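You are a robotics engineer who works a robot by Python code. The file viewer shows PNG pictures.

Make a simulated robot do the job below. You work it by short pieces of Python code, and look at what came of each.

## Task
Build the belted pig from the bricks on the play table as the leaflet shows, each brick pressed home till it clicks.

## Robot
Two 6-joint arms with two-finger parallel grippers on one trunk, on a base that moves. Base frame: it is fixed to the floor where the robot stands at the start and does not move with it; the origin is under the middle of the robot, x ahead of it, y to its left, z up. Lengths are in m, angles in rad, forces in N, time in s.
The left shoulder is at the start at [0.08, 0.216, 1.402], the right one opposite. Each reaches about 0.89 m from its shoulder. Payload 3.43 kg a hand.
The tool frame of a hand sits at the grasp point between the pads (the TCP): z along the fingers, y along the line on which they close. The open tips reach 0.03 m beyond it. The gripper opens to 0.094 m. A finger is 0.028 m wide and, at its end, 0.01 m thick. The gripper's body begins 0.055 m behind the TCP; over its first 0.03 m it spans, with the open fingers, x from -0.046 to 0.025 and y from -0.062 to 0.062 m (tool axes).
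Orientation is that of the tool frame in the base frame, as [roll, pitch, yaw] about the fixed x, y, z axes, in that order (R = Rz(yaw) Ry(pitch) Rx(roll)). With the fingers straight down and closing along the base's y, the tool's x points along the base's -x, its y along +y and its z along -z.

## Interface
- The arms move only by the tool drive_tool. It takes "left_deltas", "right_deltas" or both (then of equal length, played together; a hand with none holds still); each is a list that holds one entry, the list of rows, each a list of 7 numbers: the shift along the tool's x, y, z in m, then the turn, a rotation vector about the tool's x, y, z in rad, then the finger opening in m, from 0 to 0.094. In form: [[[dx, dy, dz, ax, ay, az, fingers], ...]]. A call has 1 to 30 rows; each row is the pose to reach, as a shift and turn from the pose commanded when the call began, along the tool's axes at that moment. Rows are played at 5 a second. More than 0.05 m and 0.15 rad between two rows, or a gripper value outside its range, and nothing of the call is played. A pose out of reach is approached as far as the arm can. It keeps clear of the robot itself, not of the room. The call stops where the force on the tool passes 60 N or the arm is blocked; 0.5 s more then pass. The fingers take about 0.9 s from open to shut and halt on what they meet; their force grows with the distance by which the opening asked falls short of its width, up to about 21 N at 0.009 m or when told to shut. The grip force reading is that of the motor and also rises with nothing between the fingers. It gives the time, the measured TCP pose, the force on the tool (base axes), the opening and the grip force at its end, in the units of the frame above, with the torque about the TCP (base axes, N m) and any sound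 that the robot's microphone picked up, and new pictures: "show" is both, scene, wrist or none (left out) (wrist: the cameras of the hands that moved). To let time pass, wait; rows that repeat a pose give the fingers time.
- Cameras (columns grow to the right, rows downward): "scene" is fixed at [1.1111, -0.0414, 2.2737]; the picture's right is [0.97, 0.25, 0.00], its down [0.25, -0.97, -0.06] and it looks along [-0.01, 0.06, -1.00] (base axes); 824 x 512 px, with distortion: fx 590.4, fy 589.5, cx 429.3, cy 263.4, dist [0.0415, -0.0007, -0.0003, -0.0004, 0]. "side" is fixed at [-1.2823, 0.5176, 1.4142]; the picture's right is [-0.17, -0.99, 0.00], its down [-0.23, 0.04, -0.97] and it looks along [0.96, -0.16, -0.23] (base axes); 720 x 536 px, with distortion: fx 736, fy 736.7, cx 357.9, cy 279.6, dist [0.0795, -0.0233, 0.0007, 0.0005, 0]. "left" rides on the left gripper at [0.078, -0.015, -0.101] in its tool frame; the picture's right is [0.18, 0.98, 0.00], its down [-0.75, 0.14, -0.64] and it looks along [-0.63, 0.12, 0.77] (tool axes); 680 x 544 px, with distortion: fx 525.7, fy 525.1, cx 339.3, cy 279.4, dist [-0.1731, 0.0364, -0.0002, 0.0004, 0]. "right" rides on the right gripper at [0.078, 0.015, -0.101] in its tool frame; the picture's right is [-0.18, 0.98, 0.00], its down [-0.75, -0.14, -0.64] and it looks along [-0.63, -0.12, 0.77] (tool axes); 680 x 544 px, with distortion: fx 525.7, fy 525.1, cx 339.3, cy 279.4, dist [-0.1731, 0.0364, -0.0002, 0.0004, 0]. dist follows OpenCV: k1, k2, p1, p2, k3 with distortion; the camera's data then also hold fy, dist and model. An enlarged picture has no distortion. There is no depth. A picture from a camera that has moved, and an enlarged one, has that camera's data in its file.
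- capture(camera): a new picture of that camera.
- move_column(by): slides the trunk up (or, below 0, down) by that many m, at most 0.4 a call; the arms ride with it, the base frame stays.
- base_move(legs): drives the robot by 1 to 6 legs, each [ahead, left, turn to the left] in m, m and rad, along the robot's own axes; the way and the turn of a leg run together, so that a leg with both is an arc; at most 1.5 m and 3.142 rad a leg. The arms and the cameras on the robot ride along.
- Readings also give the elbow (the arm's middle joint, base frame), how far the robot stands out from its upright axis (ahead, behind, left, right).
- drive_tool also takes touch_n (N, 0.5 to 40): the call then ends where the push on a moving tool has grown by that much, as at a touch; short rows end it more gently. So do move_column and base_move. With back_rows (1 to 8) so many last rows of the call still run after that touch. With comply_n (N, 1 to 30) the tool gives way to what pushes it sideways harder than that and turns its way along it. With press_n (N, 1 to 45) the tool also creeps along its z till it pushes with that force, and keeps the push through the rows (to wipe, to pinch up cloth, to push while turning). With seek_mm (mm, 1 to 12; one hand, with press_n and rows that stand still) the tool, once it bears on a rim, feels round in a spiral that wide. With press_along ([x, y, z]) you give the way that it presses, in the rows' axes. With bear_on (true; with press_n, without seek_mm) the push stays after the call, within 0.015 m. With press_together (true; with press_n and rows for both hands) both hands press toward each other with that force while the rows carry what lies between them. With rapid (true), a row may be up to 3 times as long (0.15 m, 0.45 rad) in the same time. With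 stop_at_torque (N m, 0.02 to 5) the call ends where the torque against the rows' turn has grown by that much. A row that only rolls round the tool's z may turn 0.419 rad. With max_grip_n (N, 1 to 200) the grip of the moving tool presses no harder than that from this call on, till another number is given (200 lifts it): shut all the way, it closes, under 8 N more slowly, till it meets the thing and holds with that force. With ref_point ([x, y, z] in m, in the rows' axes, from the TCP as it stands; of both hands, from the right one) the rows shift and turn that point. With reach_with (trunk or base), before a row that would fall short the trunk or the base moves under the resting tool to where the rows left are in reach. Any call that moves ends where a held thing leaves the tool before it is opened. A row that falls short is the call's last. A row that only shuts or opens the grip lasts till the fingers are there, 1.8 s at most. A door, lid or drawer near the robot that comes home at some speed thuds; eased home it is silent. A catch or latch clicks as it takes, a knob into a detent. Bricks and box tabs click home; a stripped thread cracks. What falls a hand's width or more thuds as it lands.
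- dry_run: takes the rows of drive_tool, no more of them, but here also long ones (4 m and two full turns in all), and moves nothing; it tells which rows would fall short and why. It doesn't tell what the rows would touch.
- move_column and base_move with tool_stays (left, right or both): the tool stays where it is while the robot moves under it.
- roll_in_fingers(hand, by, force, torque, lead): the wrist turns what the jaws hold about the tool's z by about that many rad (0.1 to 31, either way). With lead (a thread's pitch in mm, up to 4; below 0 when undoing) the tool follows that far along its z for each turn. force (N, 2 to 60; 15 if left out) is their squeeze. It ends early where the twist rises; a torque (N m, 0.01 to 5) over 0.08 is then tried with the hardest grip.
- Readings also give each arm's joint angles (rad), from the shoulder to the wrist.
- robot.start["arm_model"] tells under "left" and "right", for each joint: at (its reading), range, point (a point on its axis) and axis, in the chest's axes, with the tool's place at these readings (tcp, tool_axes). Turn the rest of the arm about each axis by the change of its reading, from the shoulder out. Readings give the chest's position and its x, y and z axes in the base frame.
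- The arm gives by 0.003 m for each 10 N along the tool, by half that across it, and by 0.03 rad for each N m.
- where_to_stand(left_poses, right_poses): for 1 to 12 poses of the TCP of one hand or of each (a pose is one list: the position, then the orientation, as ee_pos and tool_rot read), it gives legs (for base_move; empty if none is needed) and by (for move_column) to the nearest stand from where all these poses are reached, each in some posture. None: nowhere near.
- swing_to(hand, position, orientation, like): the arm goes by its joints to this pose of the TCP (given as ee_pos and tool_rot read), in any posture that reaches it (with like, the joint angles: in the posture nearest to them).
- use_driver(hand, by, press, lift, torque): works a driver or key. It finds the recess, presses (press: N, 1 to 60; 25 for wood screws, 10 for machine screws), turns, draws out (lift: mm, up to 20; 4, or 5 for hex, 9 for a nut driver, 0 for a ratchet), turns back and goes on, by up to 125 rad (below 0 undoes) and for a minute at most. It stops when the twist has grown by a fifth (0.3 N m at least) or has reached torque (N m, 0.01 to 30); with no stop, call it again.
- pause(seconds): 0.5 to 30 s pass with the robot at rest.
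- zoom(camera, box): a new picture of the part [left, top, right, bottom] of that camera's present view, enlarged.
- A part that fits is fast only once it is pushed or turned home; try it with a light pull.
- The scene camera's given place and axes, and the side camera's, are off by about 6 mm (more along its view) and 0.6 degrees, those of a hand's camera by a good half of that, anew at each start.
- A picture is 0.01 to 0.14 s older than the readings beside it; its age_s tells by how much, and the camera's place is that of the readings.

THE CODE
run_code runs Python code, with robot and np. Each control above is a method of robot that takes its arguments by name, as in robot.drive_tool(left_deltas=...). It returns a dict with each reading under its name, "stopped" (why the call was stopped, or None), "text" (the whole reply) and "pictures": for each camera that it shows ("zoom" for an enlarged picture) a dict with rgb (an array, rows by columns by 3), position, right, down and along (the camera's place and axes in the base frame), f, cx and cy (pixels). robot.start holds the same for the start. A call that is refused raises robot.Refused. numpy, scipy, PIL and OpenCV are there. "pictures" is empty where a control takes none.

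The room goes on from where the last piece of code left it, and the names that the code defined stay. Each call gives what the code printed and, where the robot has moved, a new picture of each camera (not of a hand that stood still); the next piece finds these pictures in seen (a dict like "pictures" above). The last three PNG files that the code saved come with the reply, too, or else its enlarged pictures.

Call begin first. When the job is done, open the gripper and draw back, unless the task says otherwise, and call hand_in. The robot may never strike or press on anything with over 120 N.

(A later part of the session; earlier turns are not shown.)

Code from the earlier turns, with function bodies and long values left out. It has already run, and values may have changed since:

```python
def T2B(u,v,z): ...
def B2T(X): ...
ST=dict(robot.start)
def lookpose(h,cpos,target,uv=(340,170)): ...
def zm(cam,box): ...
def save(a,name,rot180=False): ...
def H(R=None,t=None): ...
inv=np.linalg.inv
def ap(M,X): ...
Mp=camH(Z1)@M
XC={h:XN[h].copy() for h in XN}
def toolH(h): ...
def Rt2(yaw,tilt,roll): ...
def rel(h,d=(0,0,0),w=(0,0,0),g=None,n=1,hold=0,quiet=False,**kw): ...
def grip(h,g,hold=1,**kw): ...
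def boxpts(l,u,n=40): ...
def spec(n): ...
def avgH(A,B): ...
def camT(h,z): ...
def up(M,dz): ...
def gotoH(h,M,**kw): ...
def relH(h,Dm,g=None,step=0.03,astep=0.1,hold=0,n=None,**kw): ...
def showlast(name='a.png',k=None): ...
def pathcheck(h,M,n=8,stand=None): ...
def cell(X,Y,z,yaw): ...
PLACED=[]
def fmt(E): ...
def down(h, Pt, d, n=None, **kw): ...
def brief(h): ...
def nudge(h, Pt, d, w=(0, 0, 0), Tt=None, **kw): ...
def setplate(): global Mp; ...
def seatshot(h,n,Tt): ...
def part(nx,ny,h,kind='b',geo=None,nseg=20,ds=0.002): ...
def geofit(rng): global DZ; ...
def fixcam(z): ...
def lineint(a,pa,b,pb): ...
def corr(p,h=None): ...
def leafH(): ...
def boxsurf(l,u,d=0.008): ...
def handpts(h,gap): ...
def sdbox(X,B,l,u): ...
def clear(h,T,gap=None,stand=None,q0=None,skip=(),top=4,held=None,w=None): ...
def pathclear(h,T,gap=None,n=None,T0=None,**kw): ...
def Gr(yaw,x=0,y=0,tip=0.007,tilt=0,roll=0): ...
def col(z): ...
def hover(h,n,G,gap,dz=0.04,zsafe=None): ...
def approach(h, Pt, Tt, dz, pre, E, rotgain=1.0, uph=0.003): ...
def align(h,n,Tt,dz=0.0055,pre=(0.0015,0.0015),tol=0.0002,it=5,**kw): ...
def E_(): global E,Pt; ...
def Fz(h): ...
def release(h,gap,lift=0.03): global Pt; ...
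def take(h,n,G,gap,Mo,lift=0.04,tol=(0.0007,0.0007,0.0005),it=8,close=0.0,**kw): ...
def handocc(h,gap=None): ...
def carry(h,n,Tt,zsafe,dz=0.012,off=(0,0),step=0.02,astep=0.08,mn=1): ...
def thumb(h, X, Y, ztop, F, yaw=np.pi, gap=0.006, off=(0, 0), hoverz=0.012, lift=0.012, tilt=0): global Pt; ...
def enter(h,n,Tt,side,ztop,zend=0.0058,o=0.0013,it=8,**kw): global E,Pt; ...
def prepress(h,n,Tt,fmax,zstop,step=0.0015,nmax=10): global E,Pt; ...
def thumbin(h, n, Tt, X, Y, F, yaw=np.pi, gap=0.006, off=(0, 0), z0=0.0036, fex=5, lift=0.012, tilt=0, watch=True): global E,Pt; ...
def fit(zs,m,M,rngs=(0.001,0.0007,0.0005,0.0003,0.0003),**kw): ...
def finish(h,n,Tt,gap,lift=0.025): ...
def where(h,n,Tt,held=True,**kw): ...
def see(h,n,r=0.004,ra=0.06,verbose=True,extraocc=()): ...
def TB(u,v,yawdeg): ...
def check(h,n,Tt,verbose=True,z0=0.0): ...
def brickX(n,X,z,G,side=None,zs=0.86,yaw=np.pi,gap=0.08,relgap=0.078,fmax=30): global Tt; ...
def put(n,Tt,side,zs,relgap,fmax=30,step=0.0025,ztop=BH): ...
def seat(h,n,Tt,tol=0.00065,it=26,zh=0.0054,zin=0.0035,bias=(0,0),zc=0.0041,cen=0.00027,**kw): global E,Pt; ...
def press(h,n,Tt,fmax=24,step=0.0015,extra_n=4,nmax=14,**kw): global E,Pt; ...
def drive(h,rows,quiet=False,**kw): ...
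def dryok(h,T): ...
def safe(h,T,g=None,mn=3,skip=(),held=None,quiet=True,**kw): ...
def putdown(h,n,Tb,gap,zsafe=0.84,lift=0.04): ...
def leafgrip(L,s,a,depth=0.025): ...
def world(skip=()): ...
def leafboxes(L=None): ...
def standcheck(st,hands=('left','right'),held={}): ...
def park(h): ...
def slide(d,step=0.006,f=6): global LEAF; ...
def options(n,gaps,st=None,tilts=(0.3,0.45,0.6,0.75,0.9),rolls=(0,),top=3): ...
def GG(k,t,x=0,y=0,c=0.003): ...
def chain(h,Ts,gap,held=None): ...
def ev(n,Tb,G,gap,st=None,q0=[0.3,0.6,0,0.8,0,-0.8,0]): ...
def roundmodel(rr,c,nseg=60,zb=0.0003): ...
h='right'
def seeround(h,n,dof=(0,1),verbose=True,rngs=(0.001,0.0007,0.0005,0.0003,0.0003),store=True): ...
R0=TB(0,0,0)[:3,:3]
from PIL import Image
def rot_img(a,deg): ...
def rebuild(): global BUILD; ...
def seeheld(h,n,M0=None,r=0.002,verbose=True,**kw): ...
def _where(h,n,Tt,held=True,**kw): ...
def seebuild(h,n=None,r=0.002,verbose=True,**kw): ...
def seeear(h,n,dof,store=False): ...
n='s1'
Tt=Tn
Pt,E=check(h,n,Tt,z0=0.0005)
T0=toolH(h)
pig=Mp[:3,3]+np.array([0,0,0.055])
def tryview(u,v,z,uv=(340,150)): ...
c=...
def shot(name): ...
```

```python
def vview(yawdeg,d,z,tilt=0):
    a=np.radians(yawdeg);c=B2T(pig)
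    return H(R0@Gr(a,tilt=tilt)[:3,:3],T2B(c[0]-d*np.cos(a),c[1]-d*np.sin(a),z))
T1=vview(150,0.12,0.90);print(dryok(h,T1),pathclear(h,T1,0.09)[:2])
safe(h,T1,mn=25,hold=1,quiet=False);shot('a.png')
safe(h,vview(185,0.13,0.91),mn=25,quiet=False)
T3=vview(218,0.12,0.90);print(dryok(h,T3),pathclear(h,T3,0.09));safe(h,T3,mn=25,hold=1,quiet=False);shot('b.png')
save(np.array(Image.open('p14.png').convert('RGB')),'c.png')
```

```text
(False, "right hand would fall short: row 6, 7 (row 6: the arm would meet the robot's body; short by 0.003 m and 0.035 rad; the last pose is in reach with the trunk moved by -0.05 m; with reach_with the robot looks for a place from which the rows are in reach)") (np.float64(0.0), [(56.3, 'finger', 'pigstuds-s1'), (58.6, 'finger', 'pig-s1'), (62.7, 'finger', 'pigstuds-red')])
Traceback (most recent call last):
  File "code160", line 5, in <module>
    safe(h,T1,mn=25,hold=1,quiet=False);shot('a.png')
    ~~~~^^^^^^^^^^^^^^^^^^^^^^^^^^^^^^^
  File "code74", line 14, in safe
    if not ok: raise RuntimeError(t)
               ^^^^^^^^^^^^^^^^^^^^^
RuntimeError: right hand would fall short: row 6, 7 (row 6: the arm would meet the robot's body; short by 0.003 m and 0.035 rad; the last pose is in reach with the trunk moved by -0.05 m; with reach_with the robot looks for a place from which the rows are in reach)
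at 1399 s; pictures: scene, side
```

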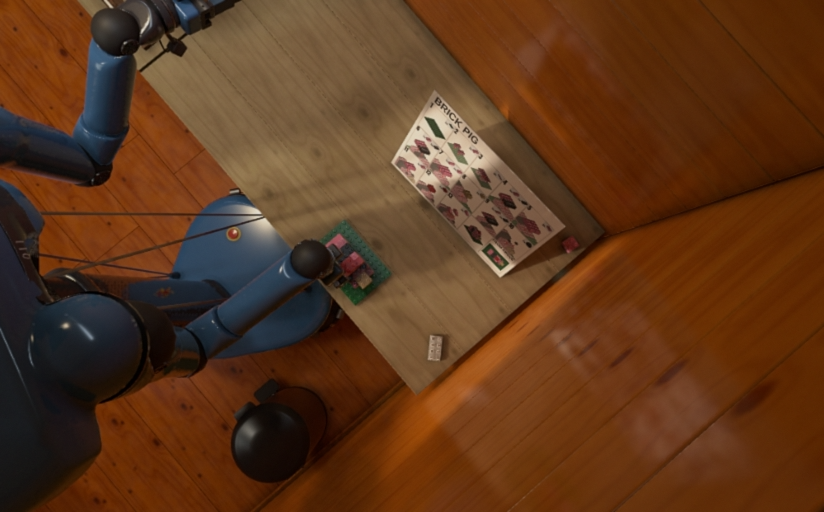

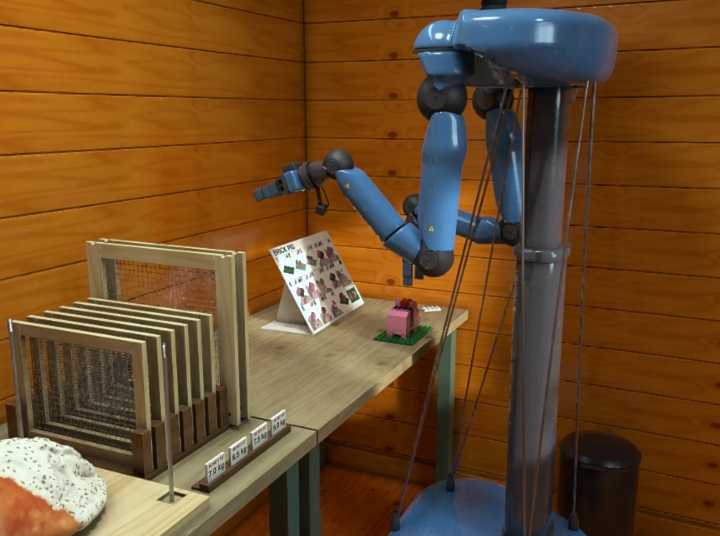

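```python
safe(h,vview(170,0.14,0.925),mn=25,hold=1,quiet=False)
col(1.40)
for c in [(150,0.13,0.885),(158,0.13,0.885),(165,0.13,0.885)]:
    T1=vview(*c)
    if dryok(h,T1)[0]: safe(h,T1,mn=25,hold=1,quiet=False);break
shot('a.png')
safe(h,vview(185,0.14,0.89),mn=25,quiet=False)
T3=vview(218,0.13,0.885);print(dryok(h,T3),pathclear(h,T3,0.09));safe(h,T3,mn=25,hold=1,quiet=False);shot('b.png')
save(np.array(Image.open('p14.png').convert('RGB')),'c.png')
```

```text
clear [(63.0, 'finger', 'pigstuds-s1'), (65.5, 'finger', 'pigstuds-red'), (66.4, 'finger', 'pig-s1')]
right T[-222.3   75.3  926.4] F[-0.4  0.2 -0.2] M[ 0.03 -0.   -0.02] gap 0.0898 gf 0.0 | 
column 1.4011 None 
clear [(77.4, 'finger', 'pigstuds-tan'), (78.8, 'finger', 'pig-tan'), (83.8, 'finger', 'pig-s1')]
right T[-243.6   51.1  885.6] F[ 0.  -0.4 -0.1] M[ 0.   -0.04 -0.01] gap 0.0898 gf 0.0 | 
clear [(78.6, 'finger', 'pigstuds-tan'), (80.0, 'finger', 'pig-tan'), (84.3, 'finger', 'pig-s1')]
right T[-224.7  110.9  887.3] F[ 0.3 -0.   0.1] M[-0.02  0.02 -0.01] gap 0.0898 gf 0.0 | 
(True, 'every row is in reach') (np.float64(0.0), [(76.7, 'finger', 'pigstuds-tan'), (78.1, 'finger', 'pig-tan'), (82.4, 'finger', 'pig-s2')], array([ 0.3601,  0.0309,  0.    ,  1.8125,  0.    , -1.8433, -2.5883]))
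clear [(76.6, 'finger', 'pigstuds-tan'), (78.1, 'finger', 'pig-tan'), (82.3, 'finger', 'pig-s2')]
right T[-263.2  179.5  886.7] F[-0.6  0.8 -0.6] M[-0.01  0.02  0.  ] gap 0.0898 gf 0.1 |
at 1407 s; pictures: scene, right, left, side, a.png, b.png, c.png
```

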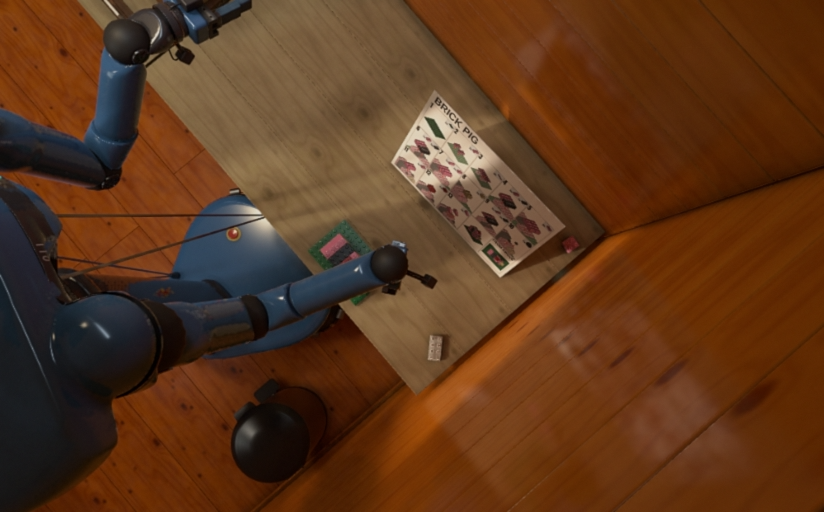

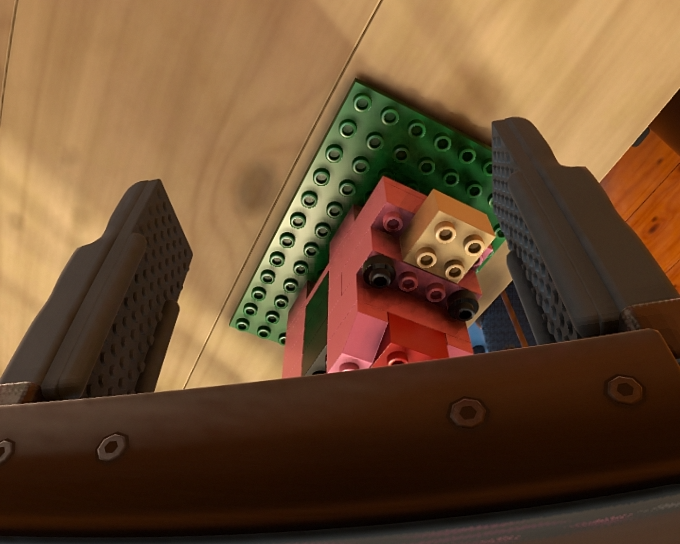

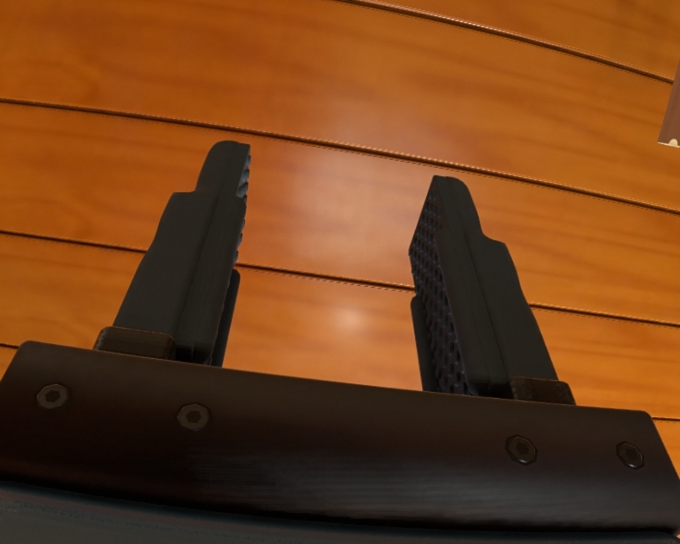

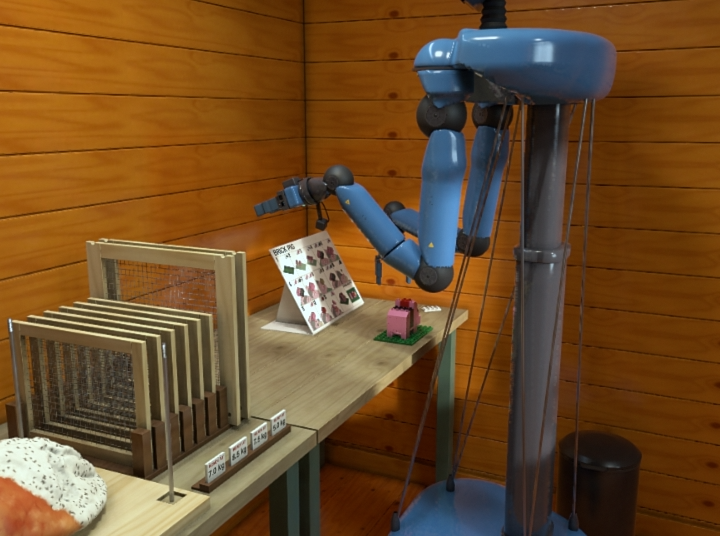

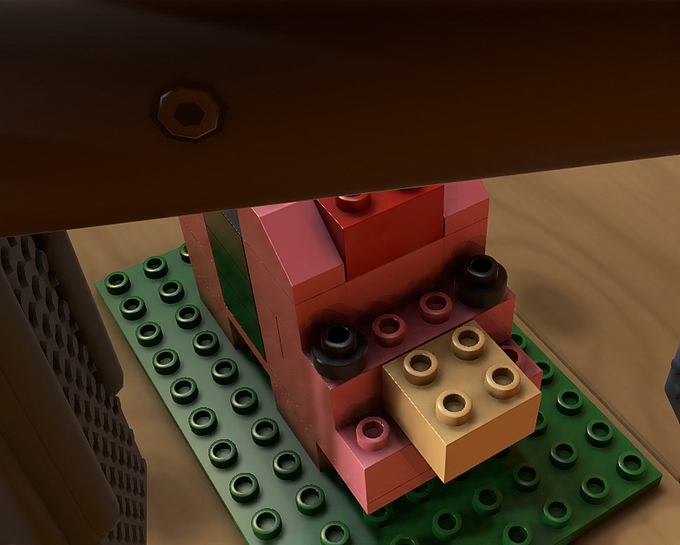

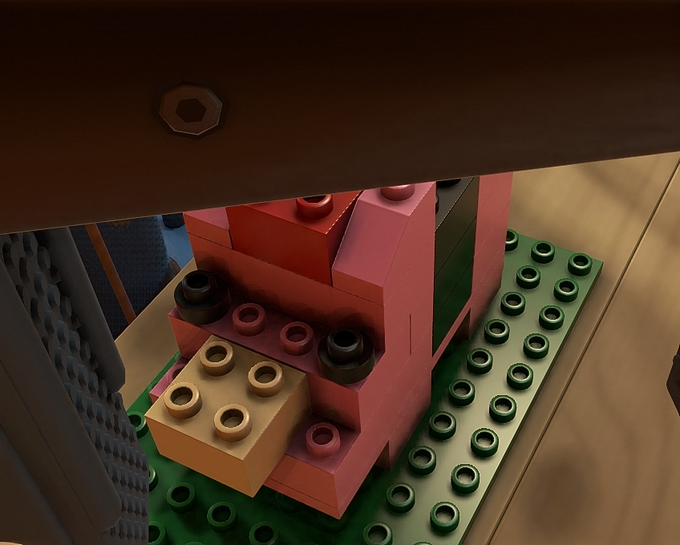

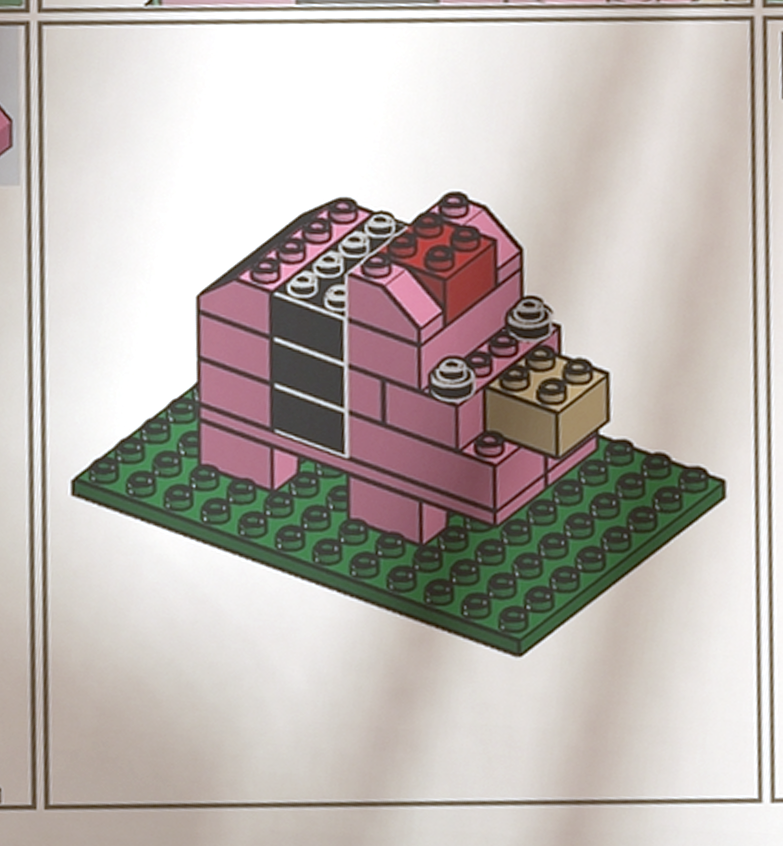

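```python
safe(h,vview(150,0.0,0.925)@H(None,[0,0,0]) if False else H(R0@Gr(np.radians(130))[:3,:3],T2B(-0.22,0.17,0.92)),mn=25,quiet=False)
safe(h,H(R0@Gr(np.radians(70),tilt=0.5)[:3,:3],T2B(-0.19,0.19,1.02)),mn=25,quiet=False)
Tp=H(R0@Gr(np.radians(62),tilt=1.0)[:3,:3],T2B(-0.15,0.20,1.12));print(pathclear(h,Tp,0.09),dryok(h,Tp))
safe(h,Tp,mn=25,hold=1,quiet=False)
grip('left',0.09,hold=1)
s0=robot.start['pictures']['scene']['rgb'];s1=robot.capture(camera='scene')['pictures']['scene']['rgb']
crop=lambda a:np.array(Image.fromarray(a[60:420,270:630]).resize((720,720),Image.BICUBIC))
save(np.hstack([crop(s0),crop(s1)]),'a.png')
save(rot_img(zm('scene',[295,210,405,320])['rgb'],47),'b.png')
```

```text
clear [(78.7, 'finger', 'pigstuds-tan'), (80.0, 'finger', 'pig-tan'), (83.1, 'finger', 'pig-s2')]
right T[-218.7  170.5  919.2] F[-0.4 -0.4 -0.5] M[ 0.01 -0.    0.01] gap 0.0898 gf 0.1 | 
clear [(100.1, 'finger', 'pig-s2'), (100.1, 'finger', 'pigstuds-s2'), (105.1, 'finger', 'pig-red')]
right T[-190.9  189.3 1022.8] F[-0.2 -0.8 -0.3] M[-0.01 -0.01 -0.01] gap 0.0898 gf 0.1 | 
(np.float64(0.0), [(109.0, 'finger', 'wallR'), (219.7, 'finger', 'pigstuds-s2'), (220.2, 'finger', 'pig-s2')], array([ 0.6495, -0.0823,  0.    ,  2.4207,  0.1336, -1.3459, -0.1142])) (True, 'every row is in reach')
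clear [(109.1, 'finger', 'wallR'), (219.7, 'finger', 'pigstuds-s2'), (220.3, 'finger', 'pig-s2')]
right T[-150.7  199.2 1118.2] F[-0.4 -0.4 -0.3] M[0.01 0.01 0.01] gap 0.0898 gf 0.0 | 
left T[-844.7  276.9 1173.6] F[-0.  0.  0.] M[0.03 0.01 0.03] gap 0.09 gf 0.2 |
at 1415 s; pictures: scene, right, left, side, a.png, b.png
```

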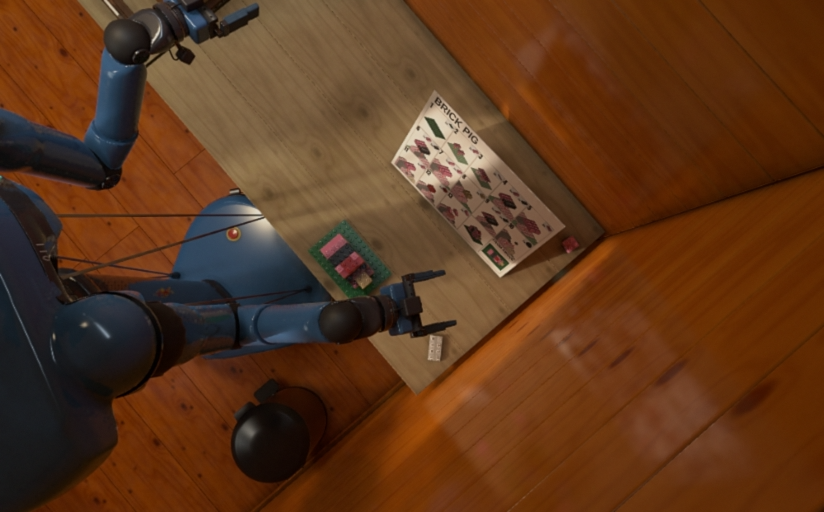

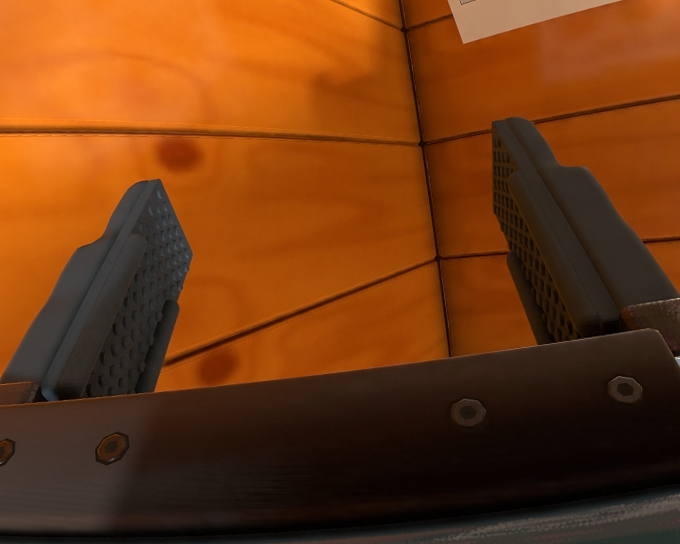

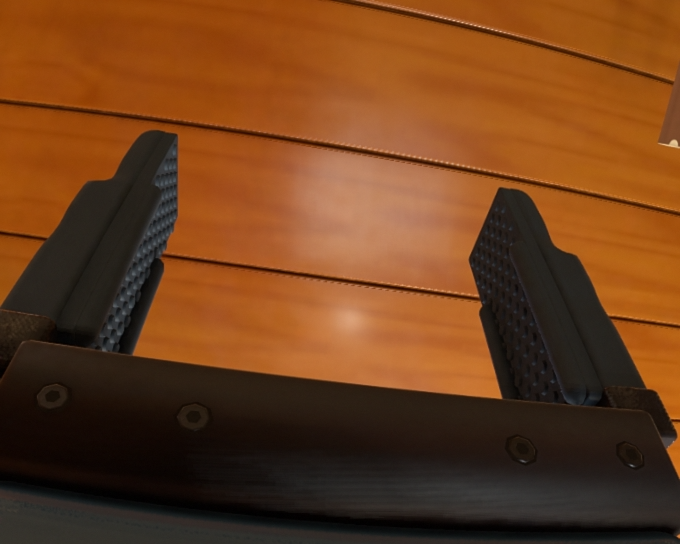

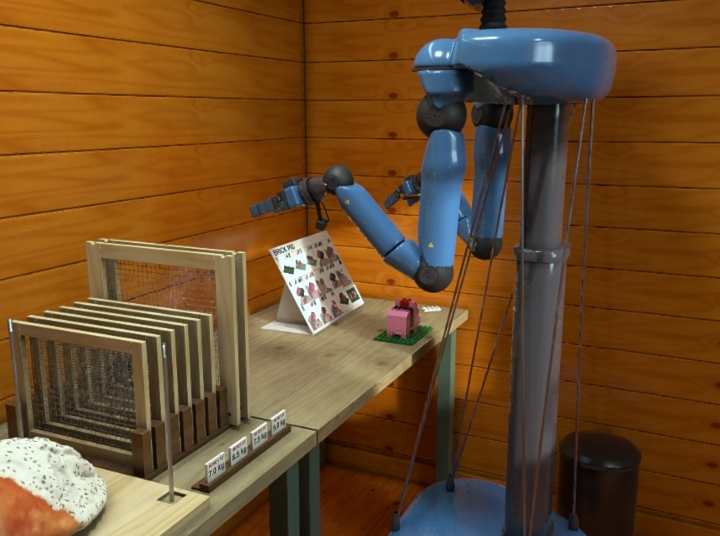

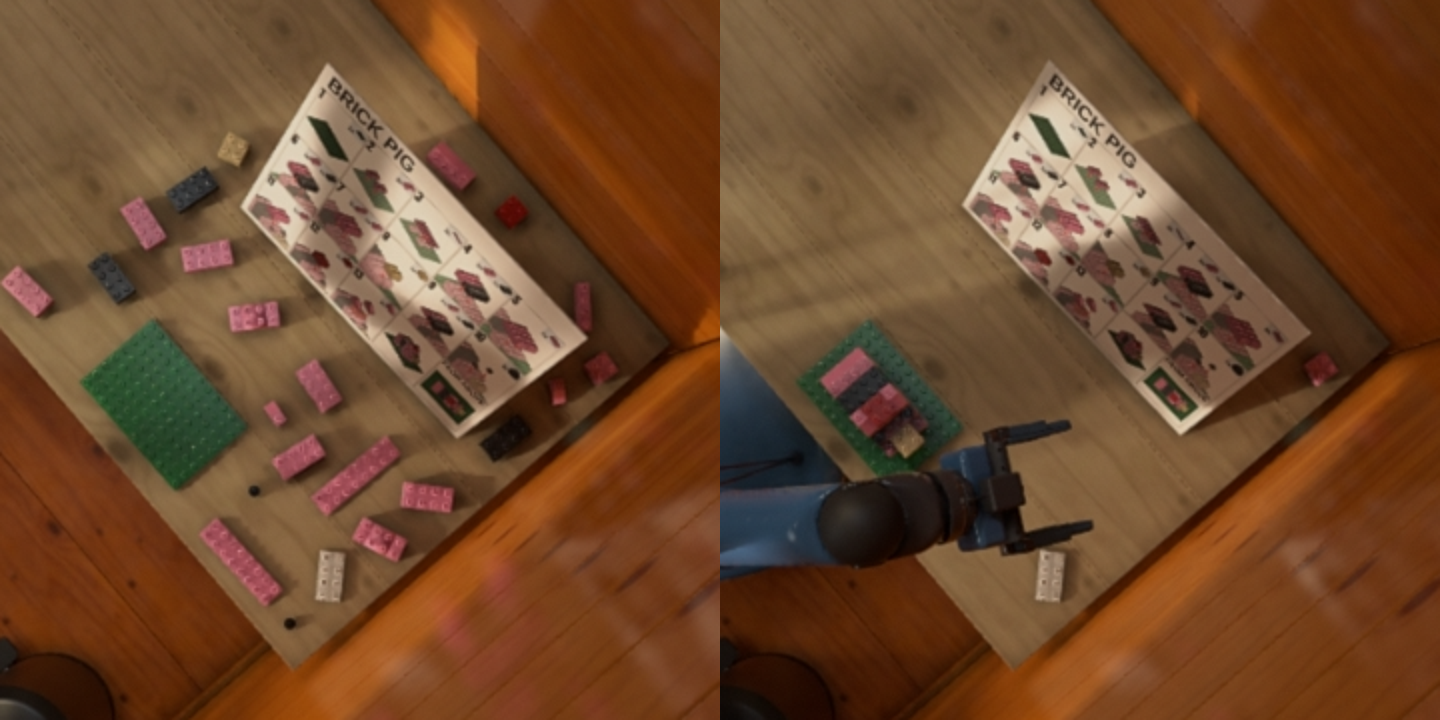

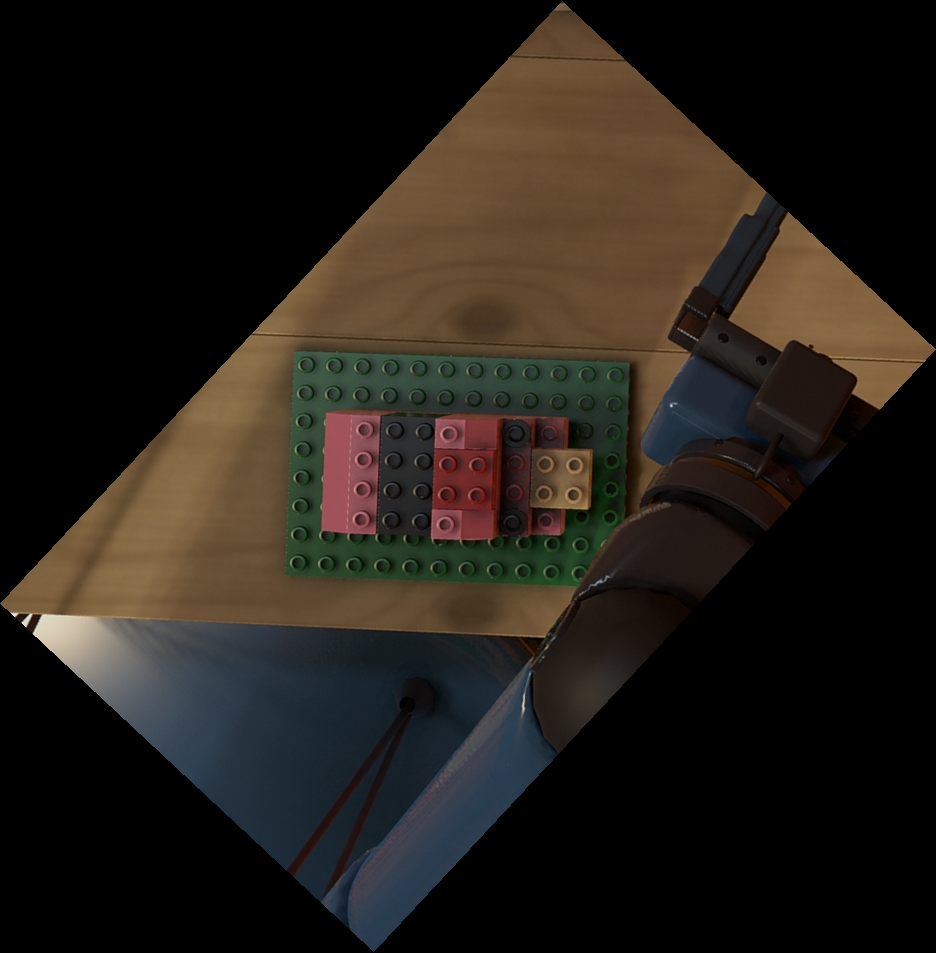

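Request:
hand_in()

```text
Handed in.
```

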